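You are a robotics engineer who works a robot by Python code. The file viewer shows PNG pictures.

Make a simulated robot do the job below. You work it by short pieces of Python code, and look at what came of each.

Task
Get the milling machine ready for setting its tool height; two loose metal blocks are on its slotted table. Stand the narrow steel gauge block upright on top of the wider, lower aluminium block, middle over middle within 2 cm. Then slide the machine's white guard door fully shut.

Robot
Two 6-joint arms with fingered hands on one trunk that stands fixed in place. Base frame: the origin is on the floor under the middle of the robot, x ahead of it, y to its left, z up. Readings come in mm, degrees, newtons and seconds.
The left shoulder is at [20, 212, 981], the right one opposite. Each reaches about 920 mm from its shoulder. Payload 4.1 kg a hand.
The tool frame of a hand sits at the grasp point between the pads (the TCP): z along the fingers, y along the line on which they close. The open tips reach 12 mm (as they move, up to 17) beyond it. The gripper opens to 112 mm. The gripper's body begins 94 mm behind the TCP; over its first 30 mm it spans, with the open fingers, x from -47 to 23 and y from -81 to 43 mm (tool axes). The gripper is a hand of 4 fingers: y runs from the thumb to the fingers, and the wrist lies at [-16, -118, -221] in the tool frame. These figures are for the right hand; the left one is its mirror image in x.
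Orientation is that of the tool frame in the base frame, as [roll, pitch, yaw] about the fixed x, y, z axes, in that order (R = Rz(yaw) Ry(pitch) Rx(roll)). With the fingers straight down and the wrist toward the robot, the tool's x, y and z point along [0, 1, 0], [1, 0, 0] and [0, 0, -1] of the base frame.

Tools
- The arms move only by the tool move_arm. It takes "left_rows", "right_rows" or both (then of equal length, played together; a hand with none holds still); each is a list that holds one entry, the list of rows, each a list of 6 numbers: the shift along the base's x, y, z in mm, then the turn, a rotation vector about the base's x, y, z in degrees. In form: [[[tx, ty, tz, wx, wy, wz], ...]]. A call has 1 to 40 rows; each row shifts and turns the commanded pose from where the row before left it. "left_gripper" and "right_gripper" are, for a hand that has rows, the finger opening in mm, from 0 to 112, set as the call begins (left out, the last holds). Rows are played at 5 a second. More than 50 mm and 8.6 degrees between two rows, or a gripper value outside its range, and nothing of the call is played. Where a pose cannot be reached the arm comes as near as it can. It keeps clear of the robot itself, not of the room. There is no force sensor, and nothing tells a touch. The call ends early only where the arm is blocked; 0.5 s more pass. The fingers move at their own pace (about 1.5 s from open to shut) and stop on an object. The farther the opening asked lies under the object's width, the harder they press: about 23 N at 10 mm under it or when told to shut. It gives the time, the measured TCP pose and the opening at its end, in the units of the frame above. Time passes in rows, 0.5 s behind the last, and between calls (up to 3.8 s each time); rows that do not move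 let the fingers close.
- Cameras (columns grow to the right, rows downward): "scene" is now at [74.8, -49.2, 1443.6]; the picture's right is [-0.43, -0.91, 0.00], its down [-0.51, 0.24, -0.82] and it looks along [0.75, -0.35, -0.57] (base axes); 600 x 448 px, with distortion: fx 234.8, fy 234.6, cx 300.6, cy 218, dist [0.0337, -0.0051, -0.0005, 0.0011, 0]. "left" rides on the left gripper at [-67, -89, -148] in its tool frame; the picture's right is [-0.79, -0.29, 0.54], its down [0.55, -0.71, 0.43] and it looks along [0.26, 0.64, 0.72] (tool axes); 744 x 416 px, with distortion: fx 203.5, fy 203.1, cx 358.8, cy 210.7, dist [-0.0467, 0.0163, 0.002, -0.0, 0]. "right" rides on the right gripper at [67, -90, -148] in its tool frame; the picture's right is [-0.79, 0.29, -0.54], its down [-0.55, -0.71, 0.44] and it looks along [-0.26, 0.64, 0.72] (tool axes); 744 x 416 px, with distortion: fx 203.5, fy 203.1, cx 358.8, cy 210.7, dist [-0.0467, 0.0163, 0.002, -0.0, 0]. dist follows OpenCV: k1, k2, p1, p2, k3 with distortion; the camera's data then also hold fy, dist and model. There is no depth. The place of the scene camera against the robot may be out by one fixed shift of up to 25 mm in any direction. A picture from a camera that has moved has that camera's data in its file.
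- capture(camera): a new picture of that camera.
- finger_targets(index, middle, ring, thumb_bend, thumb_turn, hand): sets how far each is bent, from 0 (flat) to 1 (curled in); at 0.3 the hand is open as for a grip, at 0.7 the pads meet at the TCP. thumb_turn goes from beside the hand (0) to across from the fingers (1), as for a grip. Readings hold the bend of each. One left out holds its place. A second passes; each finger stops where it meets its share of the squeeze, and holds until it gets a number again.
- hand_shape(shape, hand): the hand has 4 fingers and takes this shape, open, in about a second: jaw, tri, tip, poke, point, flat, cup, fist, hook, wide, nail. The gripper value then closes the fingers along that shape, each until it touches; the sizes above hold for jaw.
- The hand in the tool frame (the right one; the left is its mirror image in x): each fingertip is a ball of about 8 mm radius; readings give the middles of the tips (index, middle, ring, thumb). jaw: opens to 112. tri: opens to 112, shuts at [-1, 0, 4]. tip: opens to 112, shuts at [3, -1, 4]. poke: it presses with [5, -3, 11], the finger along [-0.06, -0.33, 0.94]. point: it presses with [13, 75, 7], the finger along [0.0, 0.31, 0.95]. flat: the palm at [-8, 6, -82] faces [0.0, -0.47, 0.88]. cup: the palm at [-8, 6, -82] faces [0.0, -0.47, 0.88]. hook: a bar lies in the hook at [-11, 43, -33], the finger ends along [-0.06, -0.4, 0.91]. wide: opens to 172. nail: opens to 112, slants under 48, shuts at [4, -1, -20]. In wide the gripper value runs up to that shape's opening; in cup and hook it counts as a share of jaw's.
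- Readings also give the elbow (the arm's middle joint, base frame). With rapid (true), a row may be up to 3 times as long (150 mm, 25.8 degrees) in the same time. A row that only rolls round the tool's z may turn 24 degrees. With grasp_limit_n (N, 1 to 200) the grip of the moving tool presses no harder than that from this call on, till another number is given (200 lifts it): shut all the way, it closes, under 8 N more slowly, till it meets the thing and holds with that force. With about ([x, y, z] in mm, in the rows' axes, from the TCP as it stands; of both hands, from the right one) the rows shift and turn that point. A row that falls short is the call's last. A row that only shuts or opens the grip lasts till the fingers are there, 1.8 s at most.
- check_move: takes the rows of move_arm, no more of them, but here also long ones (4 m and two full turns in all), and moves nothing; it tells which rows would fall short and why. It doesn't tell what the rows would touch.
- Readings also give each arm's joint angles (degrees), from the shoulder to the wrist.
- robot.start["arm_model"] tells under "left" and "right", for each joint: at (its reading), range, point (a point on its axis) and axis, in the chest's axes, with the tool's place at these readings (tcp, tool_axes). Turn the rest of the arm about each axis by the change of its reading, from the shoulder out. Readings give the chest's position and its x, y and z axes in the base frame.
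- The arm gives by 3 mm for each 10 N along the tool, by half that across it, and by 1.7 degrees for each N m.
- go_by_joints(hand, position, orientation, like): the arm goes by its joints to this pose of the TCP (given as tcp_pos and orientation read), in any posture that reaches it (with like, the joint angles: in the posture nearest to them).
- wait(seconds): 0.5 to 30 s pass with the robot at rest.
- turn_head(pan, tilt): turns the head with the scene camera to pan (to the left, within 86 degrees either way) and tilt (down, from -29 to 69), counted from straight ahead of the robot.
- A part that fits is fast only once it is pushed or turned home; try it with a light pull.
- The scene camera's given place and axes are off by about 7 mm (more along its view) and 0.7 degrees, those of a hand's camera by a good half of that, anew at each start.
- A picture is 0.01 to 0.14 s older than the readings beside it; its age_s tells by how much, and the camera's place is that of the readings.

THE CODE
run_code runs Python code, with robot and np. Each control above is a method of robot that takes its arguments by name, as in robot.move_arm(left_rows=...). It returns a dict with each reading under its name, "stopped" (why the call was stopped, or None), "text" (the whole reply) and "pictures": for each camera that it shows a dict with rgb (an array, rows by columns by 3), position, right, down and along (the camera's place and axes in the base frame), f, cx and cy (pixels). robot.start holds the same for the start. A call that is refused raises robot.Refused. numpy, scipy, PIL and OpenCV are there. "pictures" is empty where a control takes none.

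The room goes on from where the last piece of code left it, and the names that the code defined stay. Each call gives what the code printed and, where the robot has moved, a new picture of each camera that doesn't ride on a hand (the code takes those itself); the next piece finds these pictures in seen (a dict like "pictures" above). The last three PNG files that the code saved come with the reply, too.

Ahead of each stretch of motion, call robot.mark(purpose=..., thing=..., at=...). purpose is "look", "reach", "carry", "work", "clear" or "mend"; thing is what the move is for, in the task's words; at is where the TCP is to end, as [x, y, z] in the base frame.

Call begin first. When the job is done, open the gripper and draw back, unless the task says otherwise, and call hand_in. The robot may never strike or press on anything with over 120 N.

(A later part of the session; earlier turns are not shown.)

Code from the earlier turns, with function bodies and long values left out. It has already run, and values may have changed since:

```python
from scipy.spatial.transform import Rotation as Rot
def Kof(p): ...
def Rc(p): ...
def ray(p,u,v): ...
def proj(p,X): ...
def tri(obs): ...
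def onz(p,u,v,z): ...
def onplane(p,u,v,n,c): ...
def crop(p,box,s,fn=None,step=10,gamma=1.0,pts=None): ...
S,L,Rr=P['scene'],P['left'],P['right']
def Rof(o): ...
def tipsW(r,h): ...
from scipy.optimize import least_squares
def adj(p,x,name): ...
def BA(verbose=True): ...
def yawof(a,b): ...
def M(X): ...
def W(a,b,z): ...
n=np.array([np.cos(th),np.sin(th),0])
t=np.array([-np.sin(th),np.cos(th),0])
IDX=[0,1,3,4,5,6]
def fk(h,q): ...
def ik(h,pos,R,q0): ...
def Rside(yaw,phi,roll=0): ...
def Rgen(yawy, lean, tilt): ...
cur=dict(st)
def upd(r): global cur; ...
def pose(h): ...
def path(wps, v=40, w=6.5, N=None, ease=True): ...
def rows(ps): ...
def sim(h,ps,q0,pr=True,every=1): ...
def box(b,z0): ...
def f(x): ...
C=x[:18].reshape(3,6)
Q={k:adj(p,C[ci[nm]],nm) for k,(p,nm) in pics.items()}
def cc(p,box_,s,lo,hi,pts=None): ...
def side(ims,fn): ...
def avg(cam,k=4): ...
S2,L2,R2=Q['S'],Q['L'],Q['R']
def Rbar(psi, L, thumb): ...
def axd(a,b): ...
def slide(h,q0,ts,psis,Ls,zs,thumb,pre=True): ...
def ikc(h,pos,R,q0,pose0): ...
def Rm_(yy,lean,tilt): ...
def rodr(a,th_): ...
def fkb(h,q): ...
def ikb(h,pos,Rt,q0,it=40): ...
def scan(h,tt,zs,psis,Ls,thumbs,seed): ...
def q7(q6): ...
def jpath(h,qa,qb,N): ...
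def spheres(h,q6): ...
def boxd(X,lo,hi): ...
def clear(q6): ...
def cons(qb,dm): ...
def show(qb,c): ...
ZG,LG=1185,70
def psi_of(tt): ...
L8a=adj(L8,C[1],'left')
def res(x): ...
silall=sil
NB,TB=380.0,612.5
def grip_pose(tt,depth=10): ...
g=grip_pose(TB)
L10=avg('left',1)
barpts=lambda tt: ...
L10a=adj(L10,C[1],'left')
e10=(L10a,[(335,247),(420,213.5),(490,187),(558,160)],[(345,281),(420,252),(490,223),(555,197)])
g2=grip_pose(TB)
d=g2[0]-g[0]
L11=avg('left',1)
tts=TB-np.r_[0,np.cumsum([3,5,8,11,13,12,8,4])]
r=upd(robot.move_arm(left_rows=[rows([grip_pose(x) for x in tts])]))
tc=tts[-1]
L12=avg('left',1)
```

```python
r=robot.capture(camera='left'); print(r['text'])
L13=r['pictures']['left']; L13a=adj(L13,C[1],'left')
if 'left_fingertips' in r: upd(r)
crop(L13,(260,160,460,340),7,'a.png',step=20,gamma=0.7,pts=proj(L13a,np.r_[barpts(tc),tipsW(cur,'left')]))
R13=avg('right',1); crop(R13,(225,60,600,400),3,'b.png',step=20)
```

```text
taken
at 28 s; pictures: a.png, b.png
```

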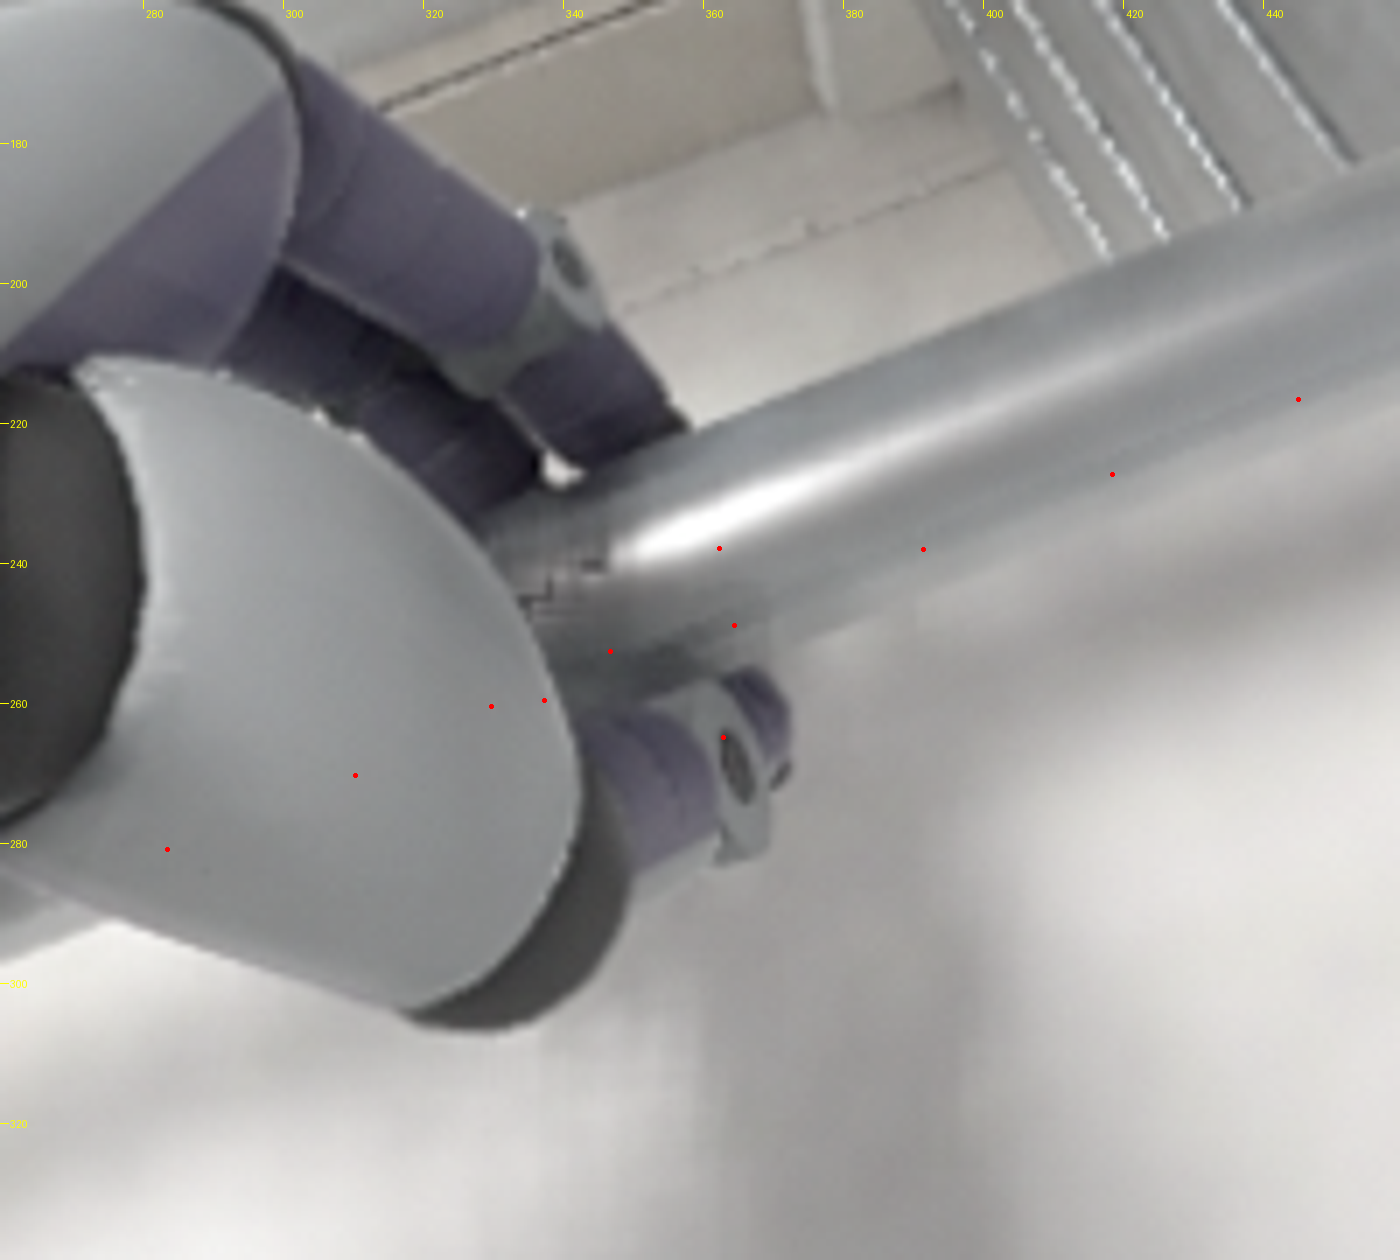

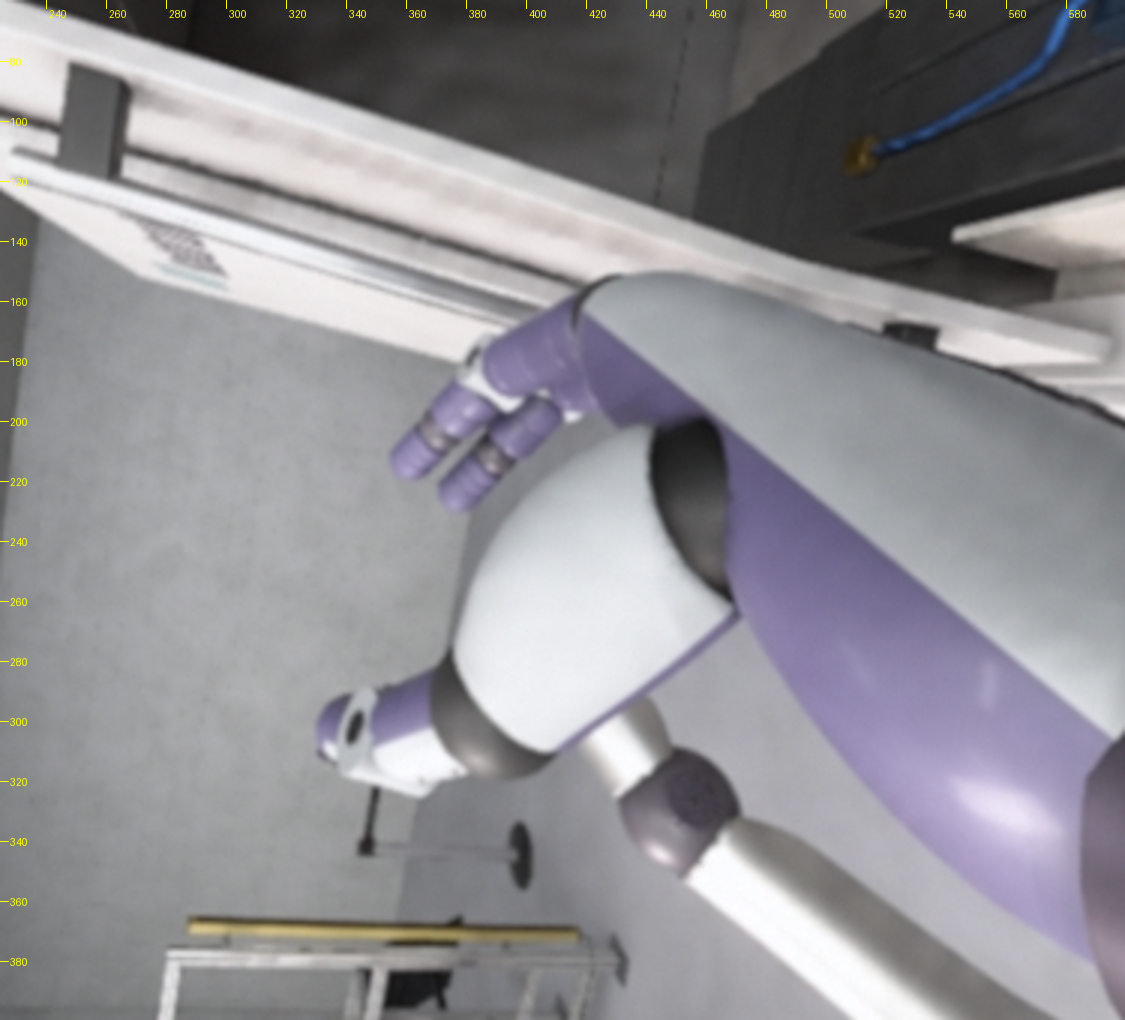

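```python
N=40; k=np.arange(N)+0.5
sp=np.minimum(np.sin(np.minimum(k/9,1)*np.pi/2),np.sin(np.minimum((N-k)/12,1)*np.pi/2)**1.3)
tend=-258
tts=tc+(tend-tc)*np.r_[0,np.cumsum(sp)]/sp.sum(); print(np.diff(tts).round(0))
rw=rows([grip_pose(x) for x in tts])
r=upd(robot.move_arm(left_rows=[rw]))
tc=tts[-1]
print(tc,M(grip_pose(tc)[0]),M(r['left_tcp_pos']),r['left_orientation'],r['left_finger_gap'],r['left_fingertips'],r['left_bend'],r['stopped'])
L14=avg('left',2); L14a=adj(L14,C[1],'left')
crop(L14,(0,0,744,416),2,'a.png',step=50,pts=proj(L14a,barpts(tc)+[W(424,-340,z) for z in range(768,1500,50)]))
S14=avg('scene',2); crop(S14,(100,0,480,448),3,'b.png',step=50)
```

```text
[ -2.  -7. -11. -15. -18. -21. -23. -25. -25. -25. -25. -25. -25. -25.
 -25. -25. -25. -25. -25. -25. -25. -25. -25. -25. -25. -25. -25. -25.
 -25. -25. -24. -22. -20. -18. -15. -12.  -9.  -6.  -3.  -1.]
-258.0 [ 392.8 -264.2 1185. ] [ 398.9 -257.5 1184.6] [179.0, -70.1, -74.1] 19.1 [[-7.0, 16.1, 3.1], [11.4, 15.9, 3.9], [30.1, 16.4, 0.2], [-0.2, -16.0, 2.9]] [0.64, 0.64, 0.64, 0.63, 1.0] None
at 36 s; pictures: scene, a.png, b.png
```

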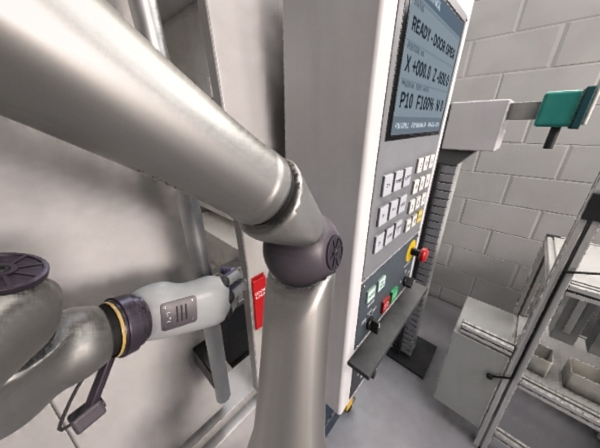

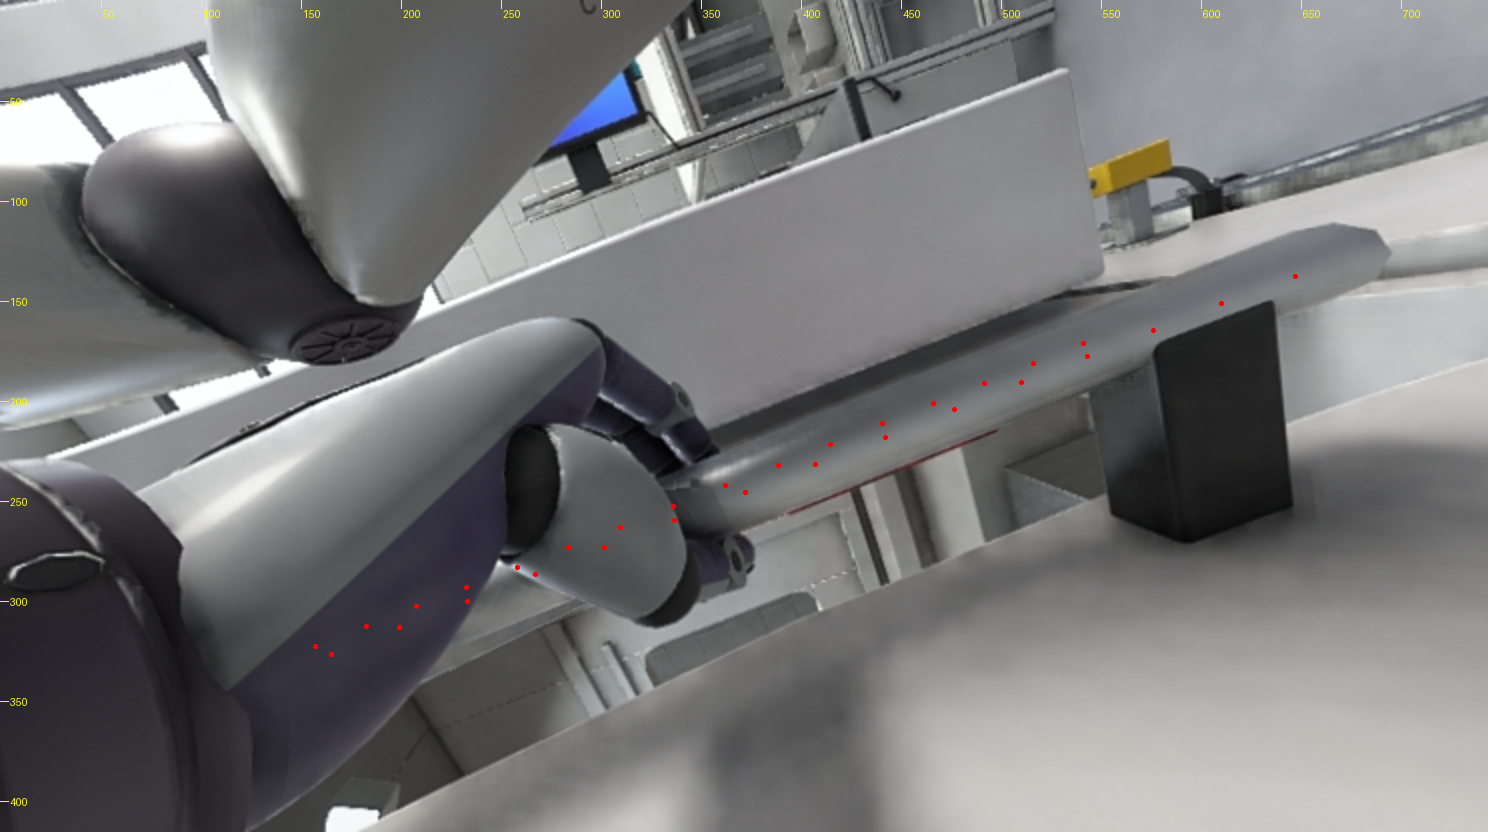

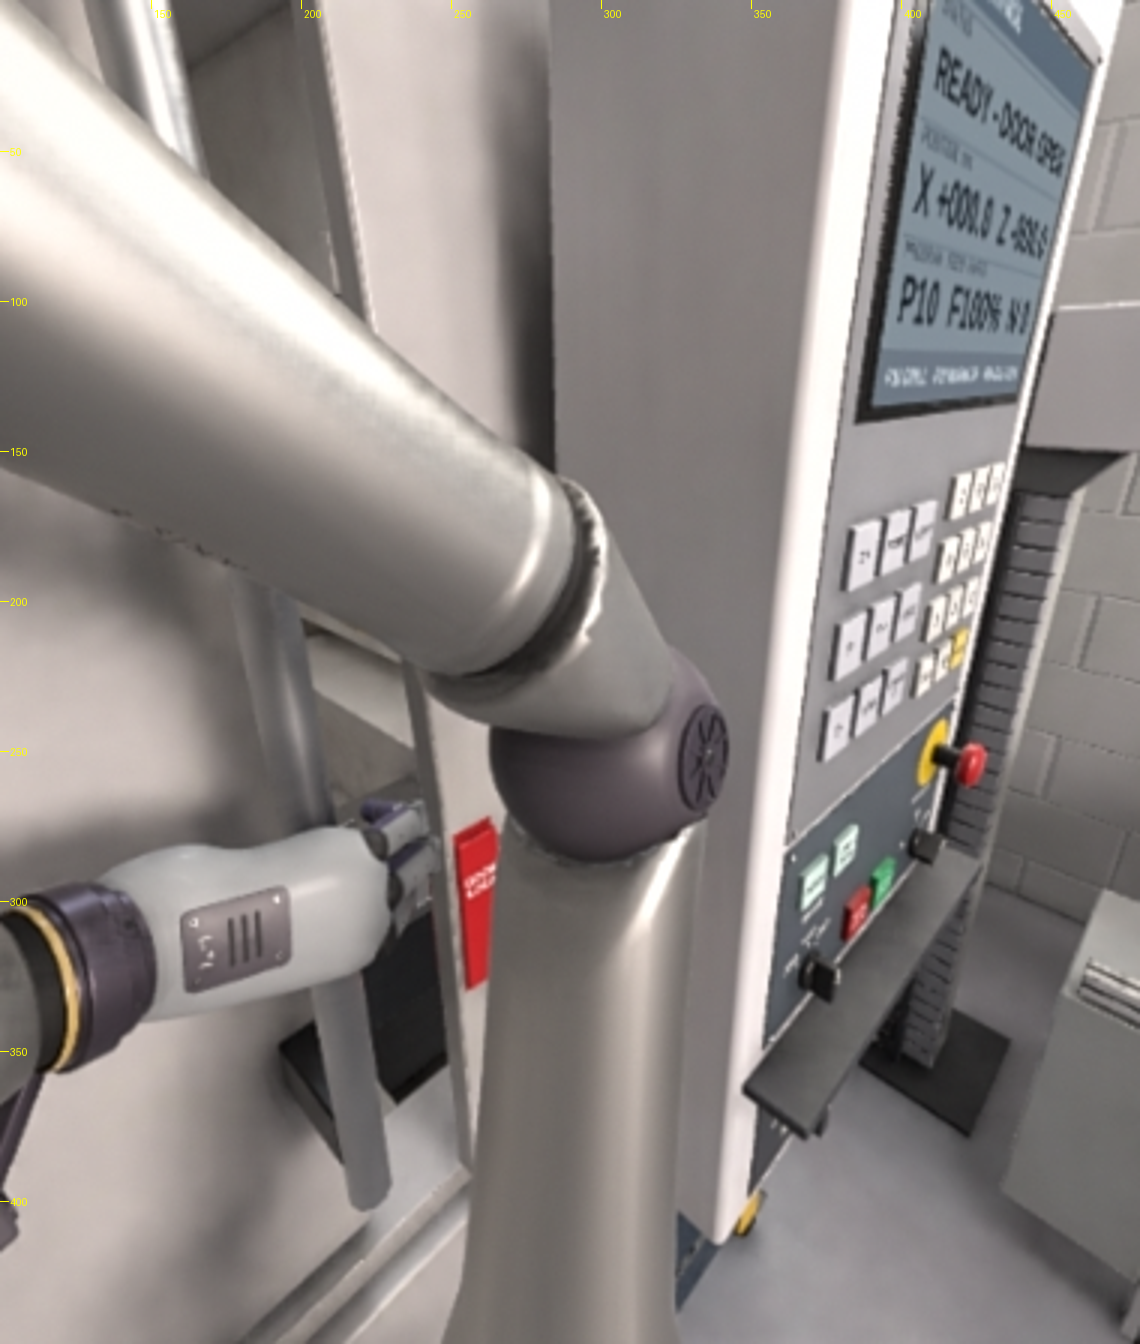

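```python
print(r['text'])
q,e=ik('left',*grip_pose(tc),cur['left_joint angles']); print(q.round(1),e, M(fk('left',cur['left_joint angles'])[0]))
print('rot err',np.degrees(Rot.from_matrix(pose('left')[1]@grip_pose(tc)[1].T).as_rotvec()).round(2))
# bar and door edge
eb=(L14a,[(400,211),(500,174),(600,134)],[(400,250),(480,218),(560,187)])
S14a=adj(S14,C[0],'scene')
es=(S14a,[(181,205),(193,255),(205,330),(215,395)],[(200,205),(208,255),(220,330),(229,395)])
sil=[eb,es]; s=least_squares(res,[387,-258,0.0,14,0]); print(s.x.round(2),s.fun.round(1))
for uv in ((200,398),(320,351),(480,274),(550,249),(700,193)): print('door edge',M(onplane(L14a,*uv,n,468)))
for uv in ((555,255),(592,270),(646,252)): print('bracket foot',M(onplane(L14a,*uv,n,468)))
cc(L14,(360,100,744,300),4,20,230).save('a.png')
cc(S14,(170,280,280,448),6,20,230).save('b.png')
```

```text
time_s: 35.9
left_tcp_pos: [167.5, -444.3, 1184.6]
left_orientation: [179.0, -70.1, -74.1]
left_finger_gap: 19.1
left_shape: jaw
left_bend: [0.64, 0.64, 0.64, 0.63, 1.0]
left_fingertips: [[-7.0, 16.1, 3.1], [11.4, 15.9, 3.9], [30.1, 16.4, 0.2], [-0.2, -16.0, 2.9]]
left_joint angles: [-70.6, 44.6, 0.0, 64.7, 61.2, 44.3, -151.4]
left_elbow: [114.0, 38.2, 1296.9]
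right_tcp_pos: [285.5, -19.2, 1572.9]
right_orientation: [-38.6, -64.2, -46.7]
right_finger_gap: 73.3
right_shape: tri
right_bend: [0.44, 0.44, 0.94, 0.44, 0.99]
right_fingertips: [[9.9, 43.4, 4.8], [-11.4, 44.0, 4.9], [-27.3, -20.8, -45.0], [0.2, -44.6, 2.4]]
right_joint angles: [-62.1, -11.1, 0.0, 82.0, -12.3, 30.2, 115.7]
right_elbow: [4.7, -371.9, 1317.3]
left joints allow a turn about the tool's z of: [50.0, -40.0]
chest position: [0.6, 1.6, 980.8]
chest axes: [[1.0, 0.0001, -0.0005], [-0.0001, 1.0, -0.0002], [0.0005, 0.0002, 1.0]]
head pan, tilt: [-83.9, 21.9]
[ -71.6   44.3    0.    65.3   60.9   43.3 -150.9] 3.488898234948458e-13 [ 398.8 -257.8 1185.5]
rot err [-0.19  0.3   0.03]
[ 3.7546e+02 -2.2595e+02 -0.0000e+00  1.2000e+01 -1.0000e-02] [-1.2  0.2 -0.7  0.6  0.4  0.8  0.7 -2.7 -0.9  1.1  1.1  0.9 -0.4 -0.
 -0.6]
door edge [ 468.  -250.7 1373.3]
door edge [ 468.  -251.5 1250.4]
door edge [ 468.  -268.8 1075.2]
door edge [ 468.  -263.6 1000.3]
door edge [ 468.  -264.6  843.6]
bracket foot [ 468.  -253.5 1006.1]
bracket foot [ 468.  -223.4 1006.9]
bracket foot [ 468.  -221.8  963.5]
at 36 s; pictures: a.png, b.png
```

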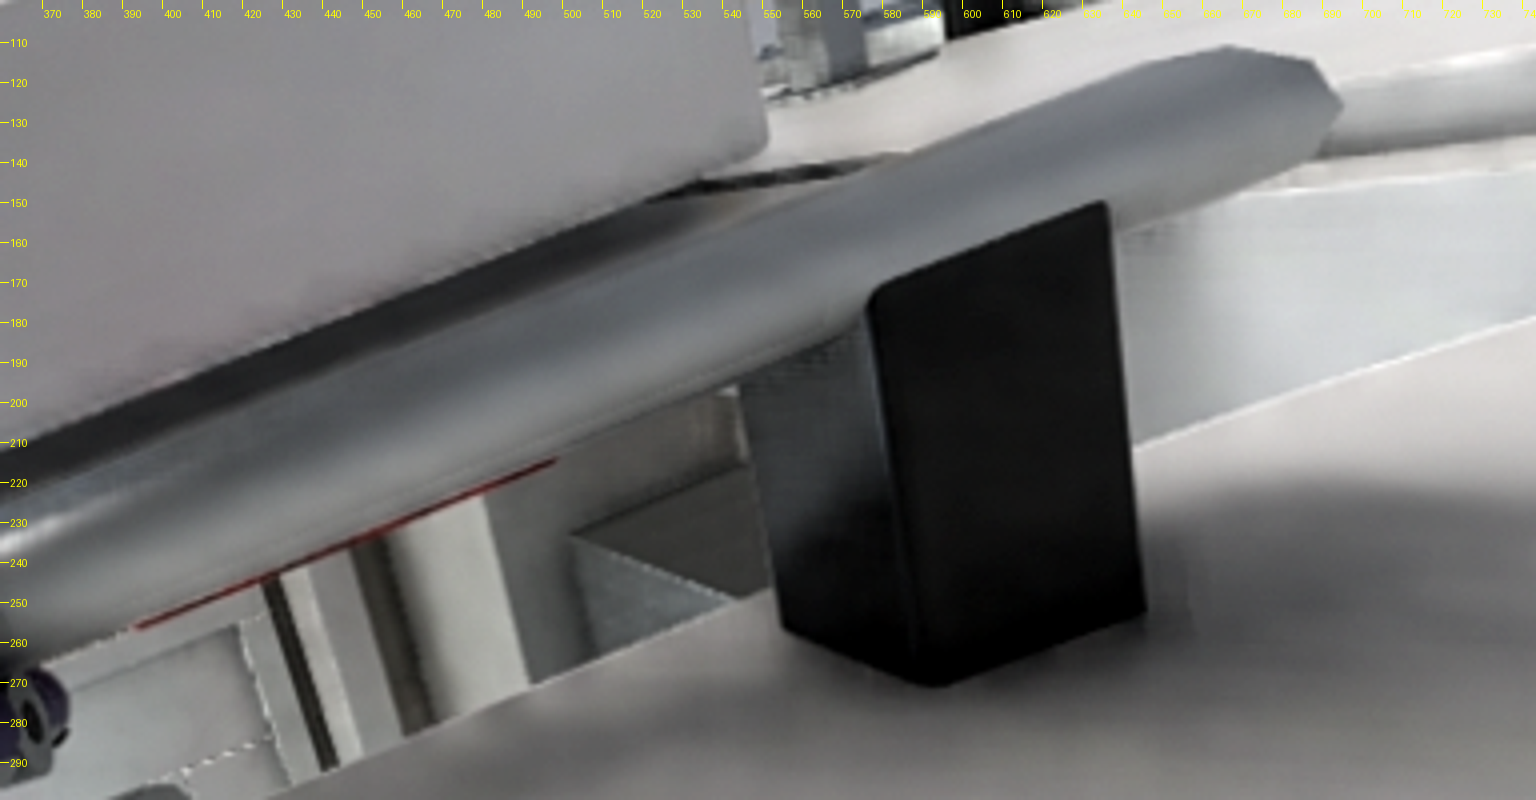

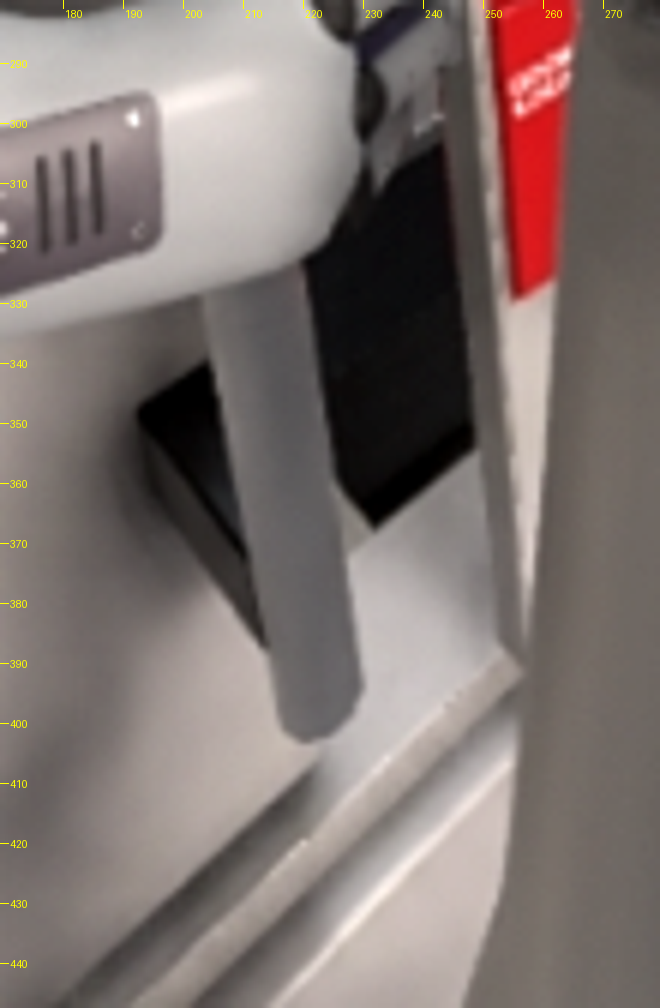

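```python
r=upd(robot.wait(seconds=0.5))
print(M(r['left_tcp_pos']),r['left_orientation'],r['left_fingertips'],r['left_bend'],r['chest position'],r['chest axes'],r['left_joint angles'])
print('rot err',np.degrees(Rot.from_matrix(pose('left')[1]@grip_pose(tc)[1].T).as_rotvec()).round(2))
print(robot.check_move(left_rows=[[[0,0,0,0,0,0]]])['text']); print(tipsW(cur,'left').round(0))
```

```text
[ 398.9 -257.7 1184.6] [179.0, -70.1, -74.2] [[-7.0, 16.1, 3.1], [11.4, 15.9, 3.9], [30.1, 16.4, 0.2], [-0.2, -16.0, 2.9]] [0.64, 0.64, 0.64, 0.63, 1.0] [0.6, 1.6, 980.8] [[1.0, 0.0001, -0.0005], [-0.0001, 1.0, -0.0002], [0.0005, 0.0002, 1.0]] [-70.6, 44.6, 0.0, 64.7, 61.2, 44.3, -151.4]
rot err [-0.19  0.3  -0.07]
every row is in reach
left fingertips at the last pose, as now bent (base frame): [[144.0, -452.0, 1177.0], [146.0, -458.0, 1194.0], [146.0, -461.0, 1213.0], [176.0, -445.0, 1184.0]]
[[ 152. -449. 1177.]
 [ 154. -456. 1194.]
 [ 154. -459. 1213.]
 [ 184. -443. 1183.]]
at 36 s; pictures: scene
```

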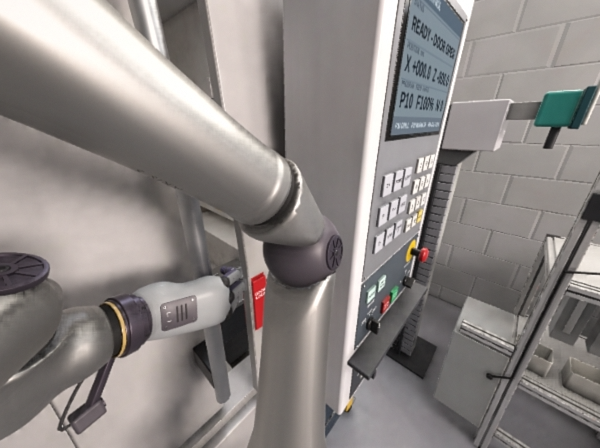

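```python
cmdL=grip_pose(tc)[0].copy(); RL=grip_pose(tc)[1]
def push(dn,dt,ks):
    global cmdL
    d=dn*n+dt*t; ks=np.array(ks,float); ks/=ks.sum()
    r=upd(robot.move_arm(left_rows=[[[*map(float,d*k_),0,0,0] for k_ in ks]])); cmdL=cmdL+d
    print('cmd',M(cmdL),'is',M(r['left_tcp_pos']),'off',M(np.array(r['left_tcp_pos'])-cmdL),'rot',np.degrees(Rot.from_matrix(pose('left')[1]@RL.T).as_rotvec()).round(1),r['left_fingertips'],r['chest position'],r['stopped'])
    return r
r=push(3,-8,[1,1,1])
L15=avg('left',2); L15a=adj(L15,C[1],'left'); S15=avg('scene',2)
side([cc(S14,(170,280,280,448),5,20,230),cc(S15,(170,280,280,448),5,20,230)],'a.png')
cc(L15,(360,100,744,300),4,20,230).save('b.png')
```

```text
cmd [ 395.8 -272.2 1185. ] is [ 403.1 -265.3 1184.8] off [ 7.2  6.9 -0.2] rot [-0.2  0.4 -0.2] [[-7.0, 16.1, 3.1], [11.4, 15.9, 3.9], [30.1, 16.4, 0.2], [-0.7, -18.1, 4.6]] [0.6, 1.6, 980.8] None
at 37 s; pictures: scene, a.png, b.png
```

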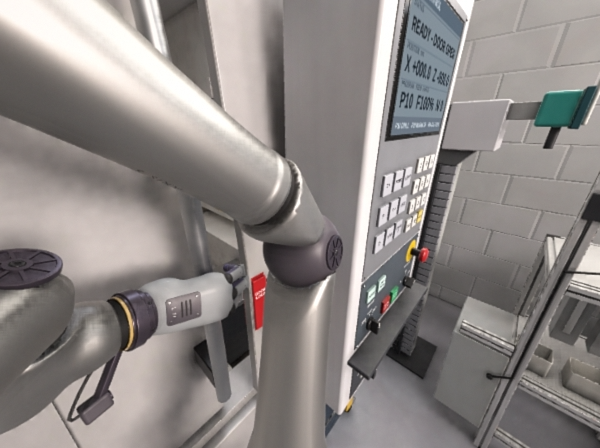

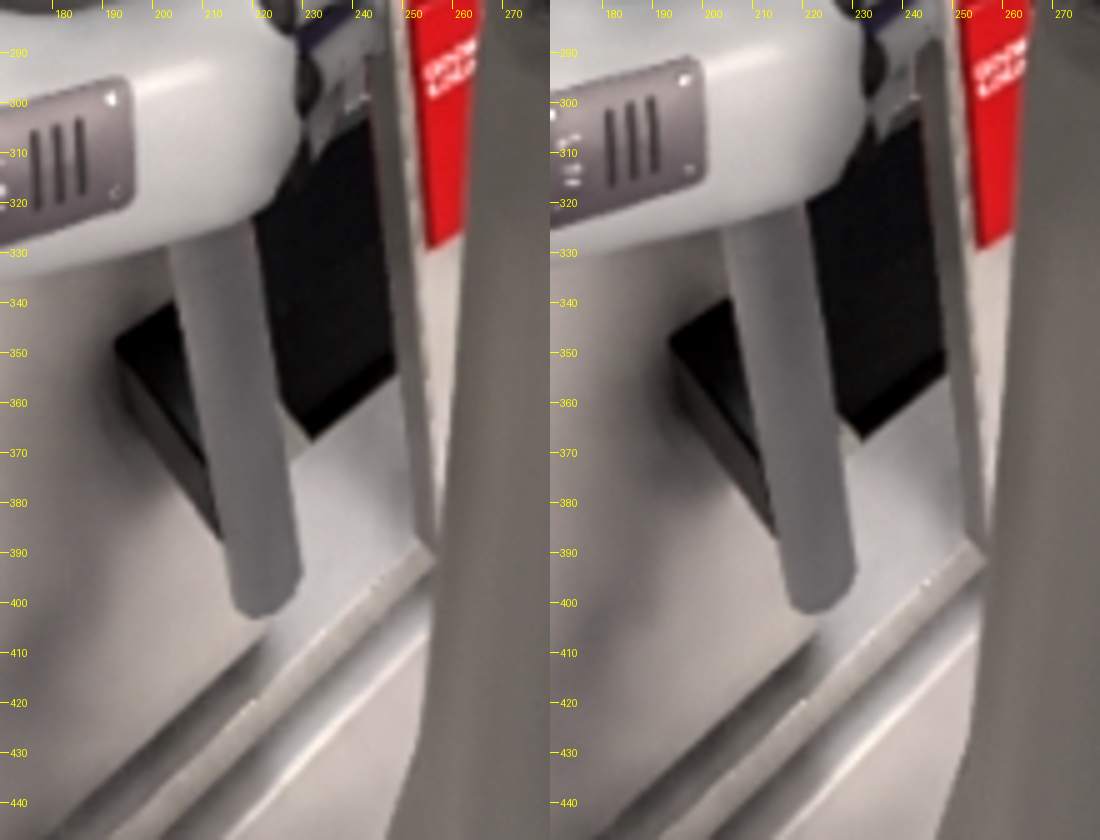

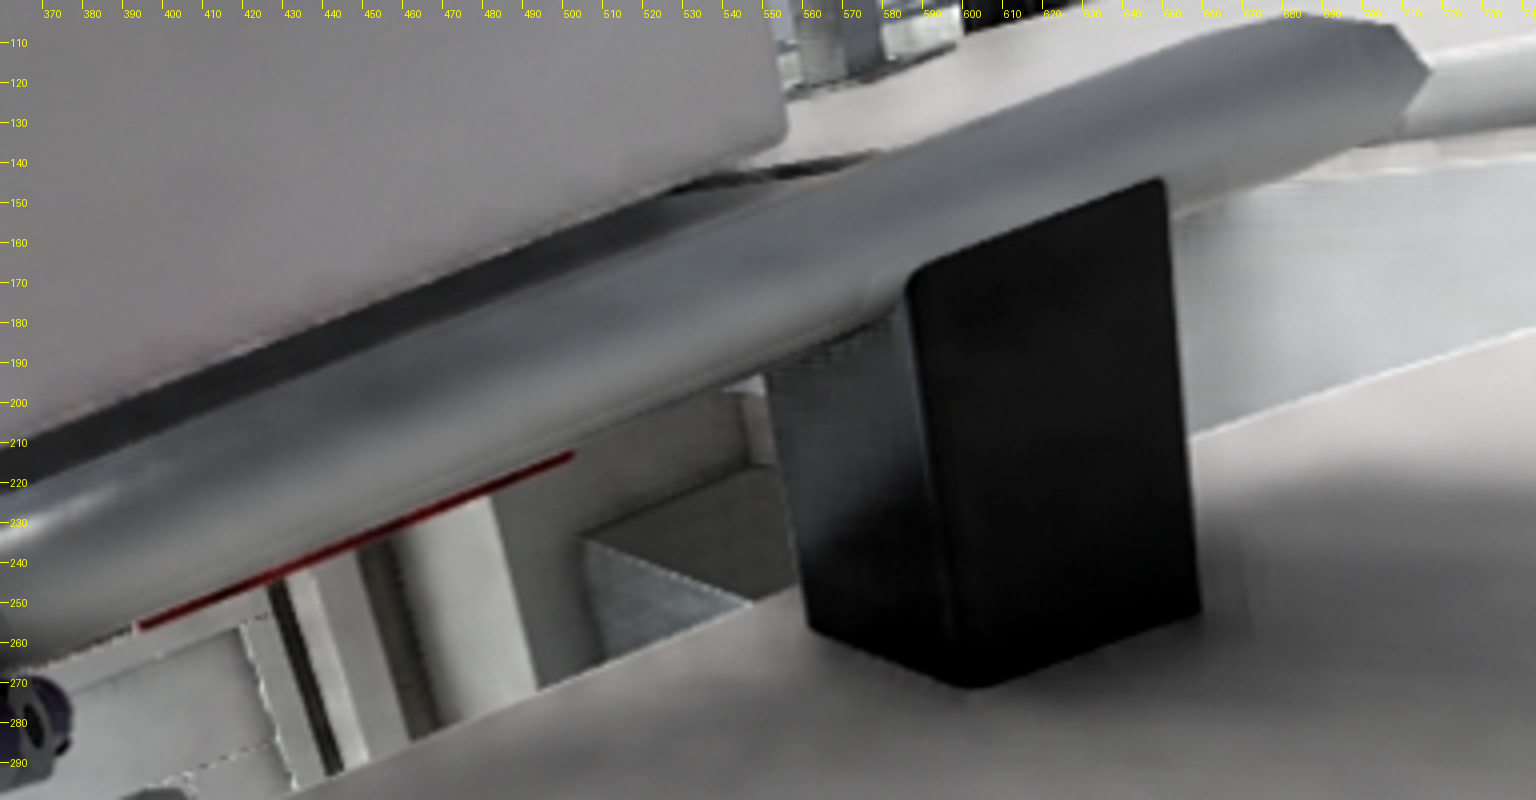

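```python
L11a=adj(L11,C[1],'left'); L12a=adj(L12,C[1],'left')
X,e=tri([(L8a,495.5,246.7),(L10a,502.3,229.3),(L11a,503.3,227.3)]); print('foot L only',M(X),e)
X,e=tri([(L8a,495.5,246.7),(L10a,502.3,229.3),(L11a,503.3,227.3),(S2,104,240)]); print('foot with S',M(X),e)
zf=X[2]
for nm,p,uv in (('L12',L12a,(500.3,221.5)),('L14',L14a,(592,271.5)),('L15',L15a,(602,272))): print(nm,M(onz(p,*uv,zf)),M(onplane(p,*uv,n,M(X)[0])))
cc(L12,(470,130,650,240),6,20,230).save('a.png')
print('tips',[M(x).tolist() for x in tipsW(cur,'left')])
# post: red lock corners
cc(S15,(235,260,275,340),10,20,230).save('b.png')
crop(Rr,(360,350,470,416),9,'c.png')
```

```text
foot L only [ 465.7  628.2 1013.4] [0.6, 0.5, 0.1]
foot with S [ 463.6  628.6 1015.5] [0.8, 1.0, 0.8, 2.3]
L12 [ 459.5  555.  1015.5] [ 463.6  554.2 1013. ]
L14 [ 461.8 -216.4 1015.5] [ 463.6 -218.  1013.5]
L15 [ 463.1 -217.8 1015.5] [ 463.6 -218.2 1014.9]
tips [[393.4, -278.2, 1177.3], [399.0, -282.4, 1194.3], [401.1, -284.5, 1213.2], [417.6, -253.7, 1182.4]]
at 37 s; pictures: a.png, b.png, c.png
```

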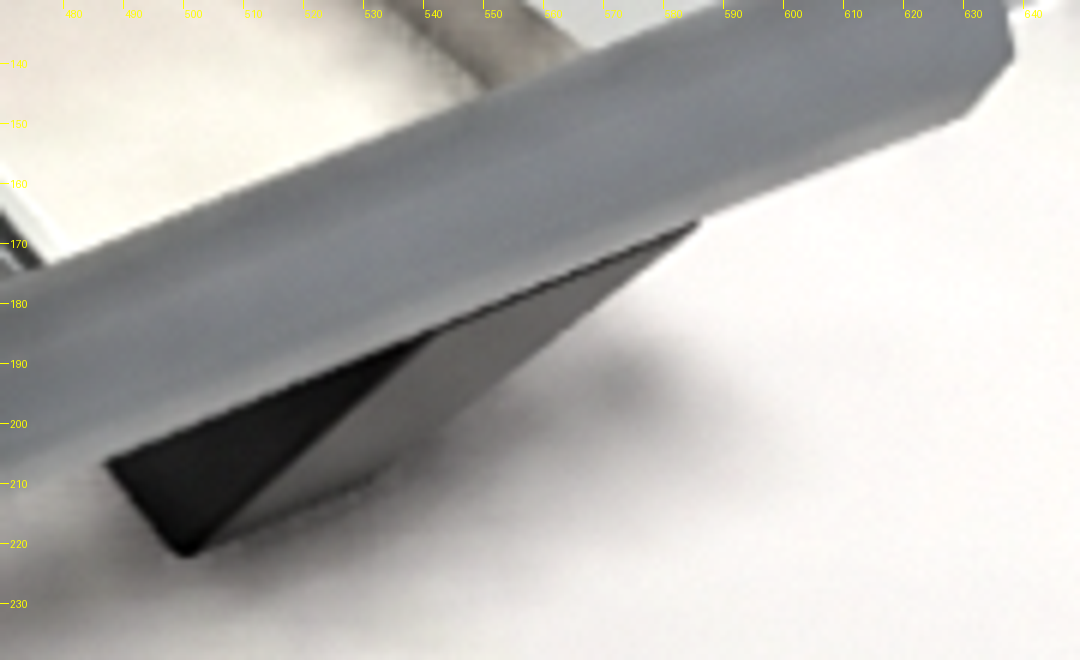

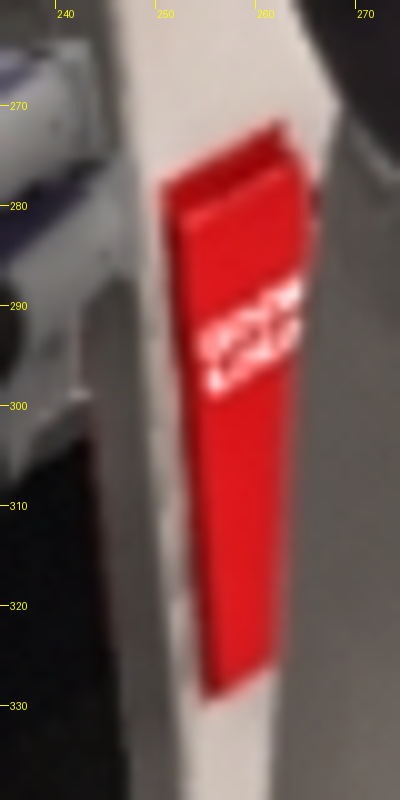

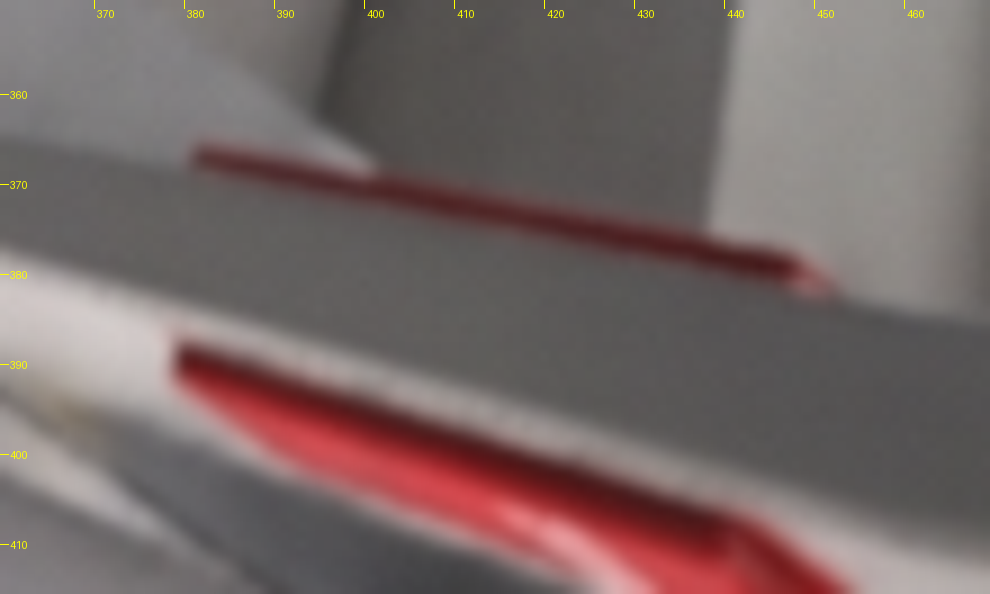

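```python
S15a=adj(S15,C[0],'scene')
for nm,o_ in (('lock back top',[(Q['R'],448,377.5),(L15a,393.5,257),(S2,553,260.5)]),('lock back bottom',[(Q['R'],381,365.5),(L15a,503,213.5),(S2,506,315)]),
   ('lock front top',[(Q['R'],443,407),(S2,569,277),(S15a,250.5,277.5)]),('lock front bottom',[(Q['R'],379.5,386.5),(S2,519,330),(S15a,253.5,328)])):
    X,e=tri(o_); X2,e2=tri(o_[:2]); print(nm,M(X),e,M(X2),e2)
for uv in ((360,377),(400,387),(440,399),(468,407)): print('post front edge R',M(onplane(Q['R'],*uv,t,-343)))
for uv in ((360,365.5),(400,371.5),(440,381),(468,385)): print('post back edge R',M(onplane(Q['R'],*uv,t,-343)))
for ps_ in (-38.6,-33,-28):
    a=np.radians(ps_); fw=np.cos(a)*n+np.sin(a)*t; lf=-np.sin(a)*n+np.cos(a)*t
    tcp=W(381,-325,ZG)+36*fw-10*lf
    q,e=ik('left',tcp,Rbar(ps_,LG,'L'),cur['left_joint angles'])
    XL,r_,*_=spheres('left',q[IDX]); XR,*_=spheres('right',np.array(cur['right_joint angles'])[IDX])
    print(ps_,'tcp',M(tcp),'tips',[M(tcp+Rbar(ps_,LG,'L')@np.array(v)).tolist() for v in cur['left_fingertips']],'arms',(np.linalg.norm(XL[0][:,None]-XR[0],axis=2)-r_[:,None]-r_).min().round())
```

```text
lock back top [ 454.1 -346.6 1148.1] [1.7, 0.7, 1.8] [ 455.  -349.6 1147.7] [0.1, 0.1]
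lock back bottom [ 454.4 -346.4  988.5] [1.3, 1.9, 1.7] [ 455.9 -351.6  983. ] [0.4, 0.4]
lock front top [ 417.2 -341.9 1149.4] [1.4, 1.9, 1.8] [ 419.1 -346.8 1146.2] [0.4, 0.4]
lock front bottom [ 417.4 -341.2 1005.7] [3.9, 4.2, 4.0] [ 421.2 -351.5  995. ] [1.9, 1.9]
post front edge R [ 424.4 -343.   938.1]
post front edge R [ 426.6 -342.9 1061.7]
post front edge R [ 425.7 -343.  1143.8]
post front edge R [ 425.8 -343.  1185.9]
post back edge R [ 444.9 -343.   922.6]
post back edge R [ 448.7 -343.  1052.7]
post back edge R [ 446.6 -343.  1140.1]
post back edge R [ 448.5 -343.  1184.8]
-38.6 tcp [ 402.9 -355.3 1185. ] tips [[393.3, -368.2, 1177.4], [398.9, -372.4, 1194.4], [400.9, -374.6, 1213.2], [417.4, -343.7, 1182.8]] arms 30.0
-33 tcp [ 405.7 -353.  1185. ] tips [[397.4, -366.8, 1177.4], [403.4, -370.4, 1194.4], [405.6, -372.5, 1213.2], [419.0, -340.0, 1182.8]] arms 17.0
-28 tcp [ 408.1 -350.7 1185. ] tips [[401.0, -365.2, 1177.4], [407.3, -368.3, 1194.4], [409.6, -370.1, 1213.2], [420.2, -336.7, 1182.8]] arms 6.0
at 37 s; pictures: none, as the robot has not moved
```

```python
c0=M(cmdL)[:2]
wp=[c0,(397,-262),(394.5,-252),(390,-247.5),(386.5,-251)]
tt=-251
for s_ in (5,8,10,11,11,10,8,6,5,3):
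    tt-=s_; wp.append((386,tt))
print(wp[-1])
ps=[(W(a,b,ZG),RL) for a,b in wp]
print(robot.check_move(left_rows=[rows(ps)])['text'])
robot.mark(purpose="work",thing="white guard door",at=[float(x) for x in ps[-1][0].round(0)])
r=upd(robot.move_arm(left_rows=[rows(ps)])); cmdL=cmdL+ps[-1][0]-ps[0][0]
def status(fn=True):
    r=cur
    print('cmd',M(cmdL),'is',M(r['left_tcp_pos']),'off',M(np.array(r['left_tcp_pos'])-cmdL),'rot',np.degrees(Rot.from_matrix(pose('left')[1]@RL.T).as_rotvec()).round(1),r['left_fingertips'],r['chest position'],r['stopped'])
    print('tips',[M(x).tolist() for x in tipsW(cur,'left')])
    Lx=avg('left',2); Sx=avg('scene',2)
    cc(Lx,(300,80,744,330),3,20,230).save('a.png'); side([cc(Sx,(170,240,290,448),4,20,230),crop(Sx,(380,0,470,150),5,step=50)],'b.png')
    return Lx,Sx
L16,S16=status()
```

```text
(386, -328)
every row is in reach
left fingertips at the last pose, as now bent (base frame): [[101.0, -499.0, 1177.0], [103.0, -505.0, 1194.0], [102.0, -508.0, 1213.0], [134.0, -493.0, 1183.0]]
cmd [ 386. -328. 1185.] is [ 396.2 -324.2 1183.6] off [10.2  3.8 -1.4] rot [-0.1  0.4 -0.5] [[-7.0, 16.1, 3.1], [11.4, 15.9, 3.9], [30.1, 16.4, 0.2], [2.3, -13.5, 1.9]] [0.9, 0.3, 981.5] None
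tips [[386.4, -337.1, 1176.1], [392.1, -341.3, 1193.1], [394.1, -343.4, 1211.9], [406.7, -315.4, 1185.0]]
at 41 s; pictures: scene, a.png, b.png
```

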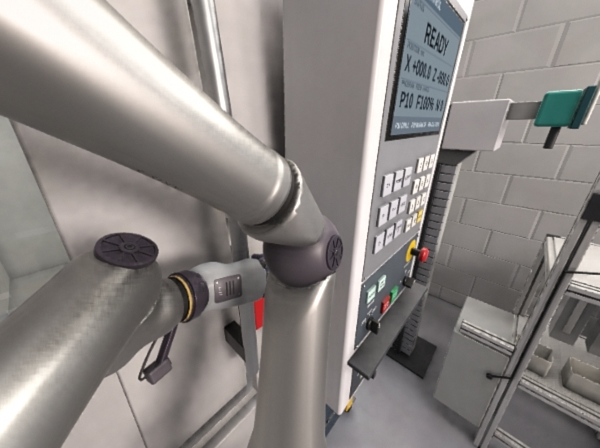

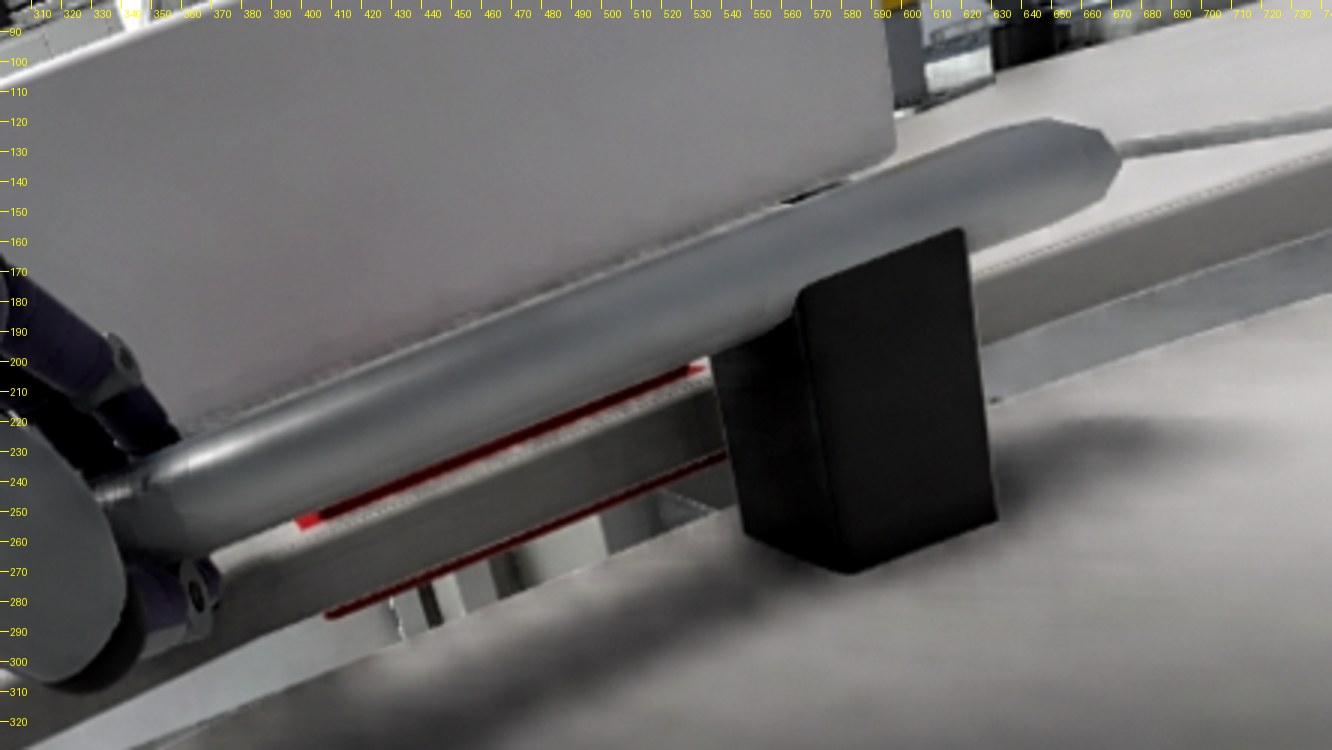

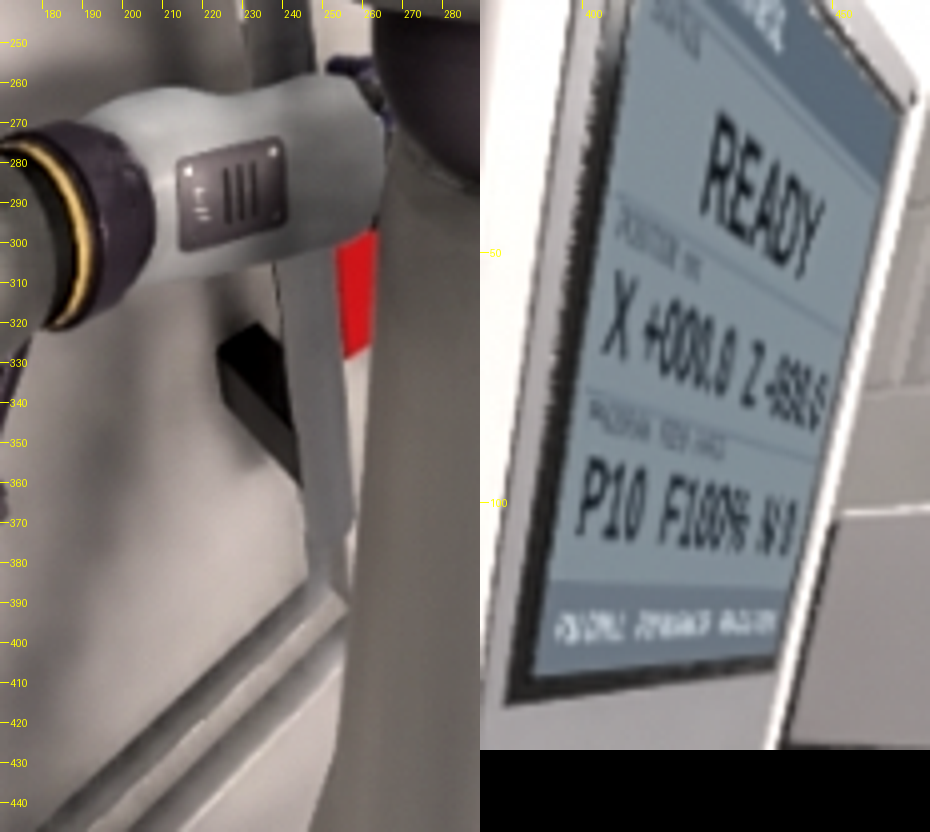

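```python
L16a=adj(L16,C[1],'left'); S16a=adj(S16,C[0],'scene')
print('foot',M(onz(L16a,583,270.7,zf)),M(onplane(L16a,583,270.7,n,463.6)),'right foot',M(onplane(L16a,547.5,257,n,463.6)))
for uv in ((400,304),(450,287),(500,265),(540,249),(700,188)): print('door edge',M(onplane(L16a,*uv,n,463.6)))
for uv in ((330,313),(400,285),(640,190),(740,156)): print('post back edge',M(onplane(L16a,*uv,n,448)))
for uv in ((400,261),(500,222),(640,166)): print('post front edge',M(onplane(L16a,*uv,n,425)))
print('cam',M(L16a['position']))
```

```text
foot [ 462.2 -289.9 1015.5] [ 463.6 -291.1 1014. ] right foot [ 463.6 -319.7 1014.8]
door edge [ 463.6 -336.8 1163. ]
door edge [ 463.6 -332.6 1110. ]
door edge [ 463.6 -334.7 1053. ]
door edge [ 463.6 -334.  1007.9]
door edge [ 463.6 -336.   835.1]
post back edge [ 448.  -342.8 1233.7]
post back edge [ 448.  -343.9 1155.7]
post back edge [ 448.  -342.5  881.2]
post back edge [ 448. -343.  789.]
post front edge [ 425.  -348.2 1146.7]
post front edge [ 425.  -345.7 1034.7]
post front edge [ 425.  -347.7  870.9]
cam [ 322.1 -154.8 1168.4]
at 41 s; pictures: none, as the robot has not moved
```

```python
r=push(3,-11,[3,3,3,2])
L17,S17=status()
```

```text
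cmd [ 389. -339. 1185.] is [ 398.1 -330.3 1186.2] off [9.1 8.8 1.2] rot [-0.3  0.2  0.1] [[-7.0, 16.1, 3.1], [11.4, 15.9, 3.9], [30.1, 16.4, 0.2], [-1.3, -15.8, 3.3]] [0.9, 0.8, 981.5] None
cmd [ 389. -339. 1185.] is [ 398.1 -330.3 1186.2] off [9.1 8.8 1.2] rot [-0.3  0.2  0.1] [[-7.0, 16.1, 3.1], [11.4, 15.9, 3.9], [30.1, 16.4, 0.2], [-1.3, -15.8, 3.3]] [0.9, 0.8, 981.5] None
tips [[388.5, -343.2, 1178.6], [394.2, -347.4, 1195.7], [396.1, -349.5, 1214.5], [410.0, -319.5, 1183.8]]
at 42 s; pictures: scene, a.png, b.png
```

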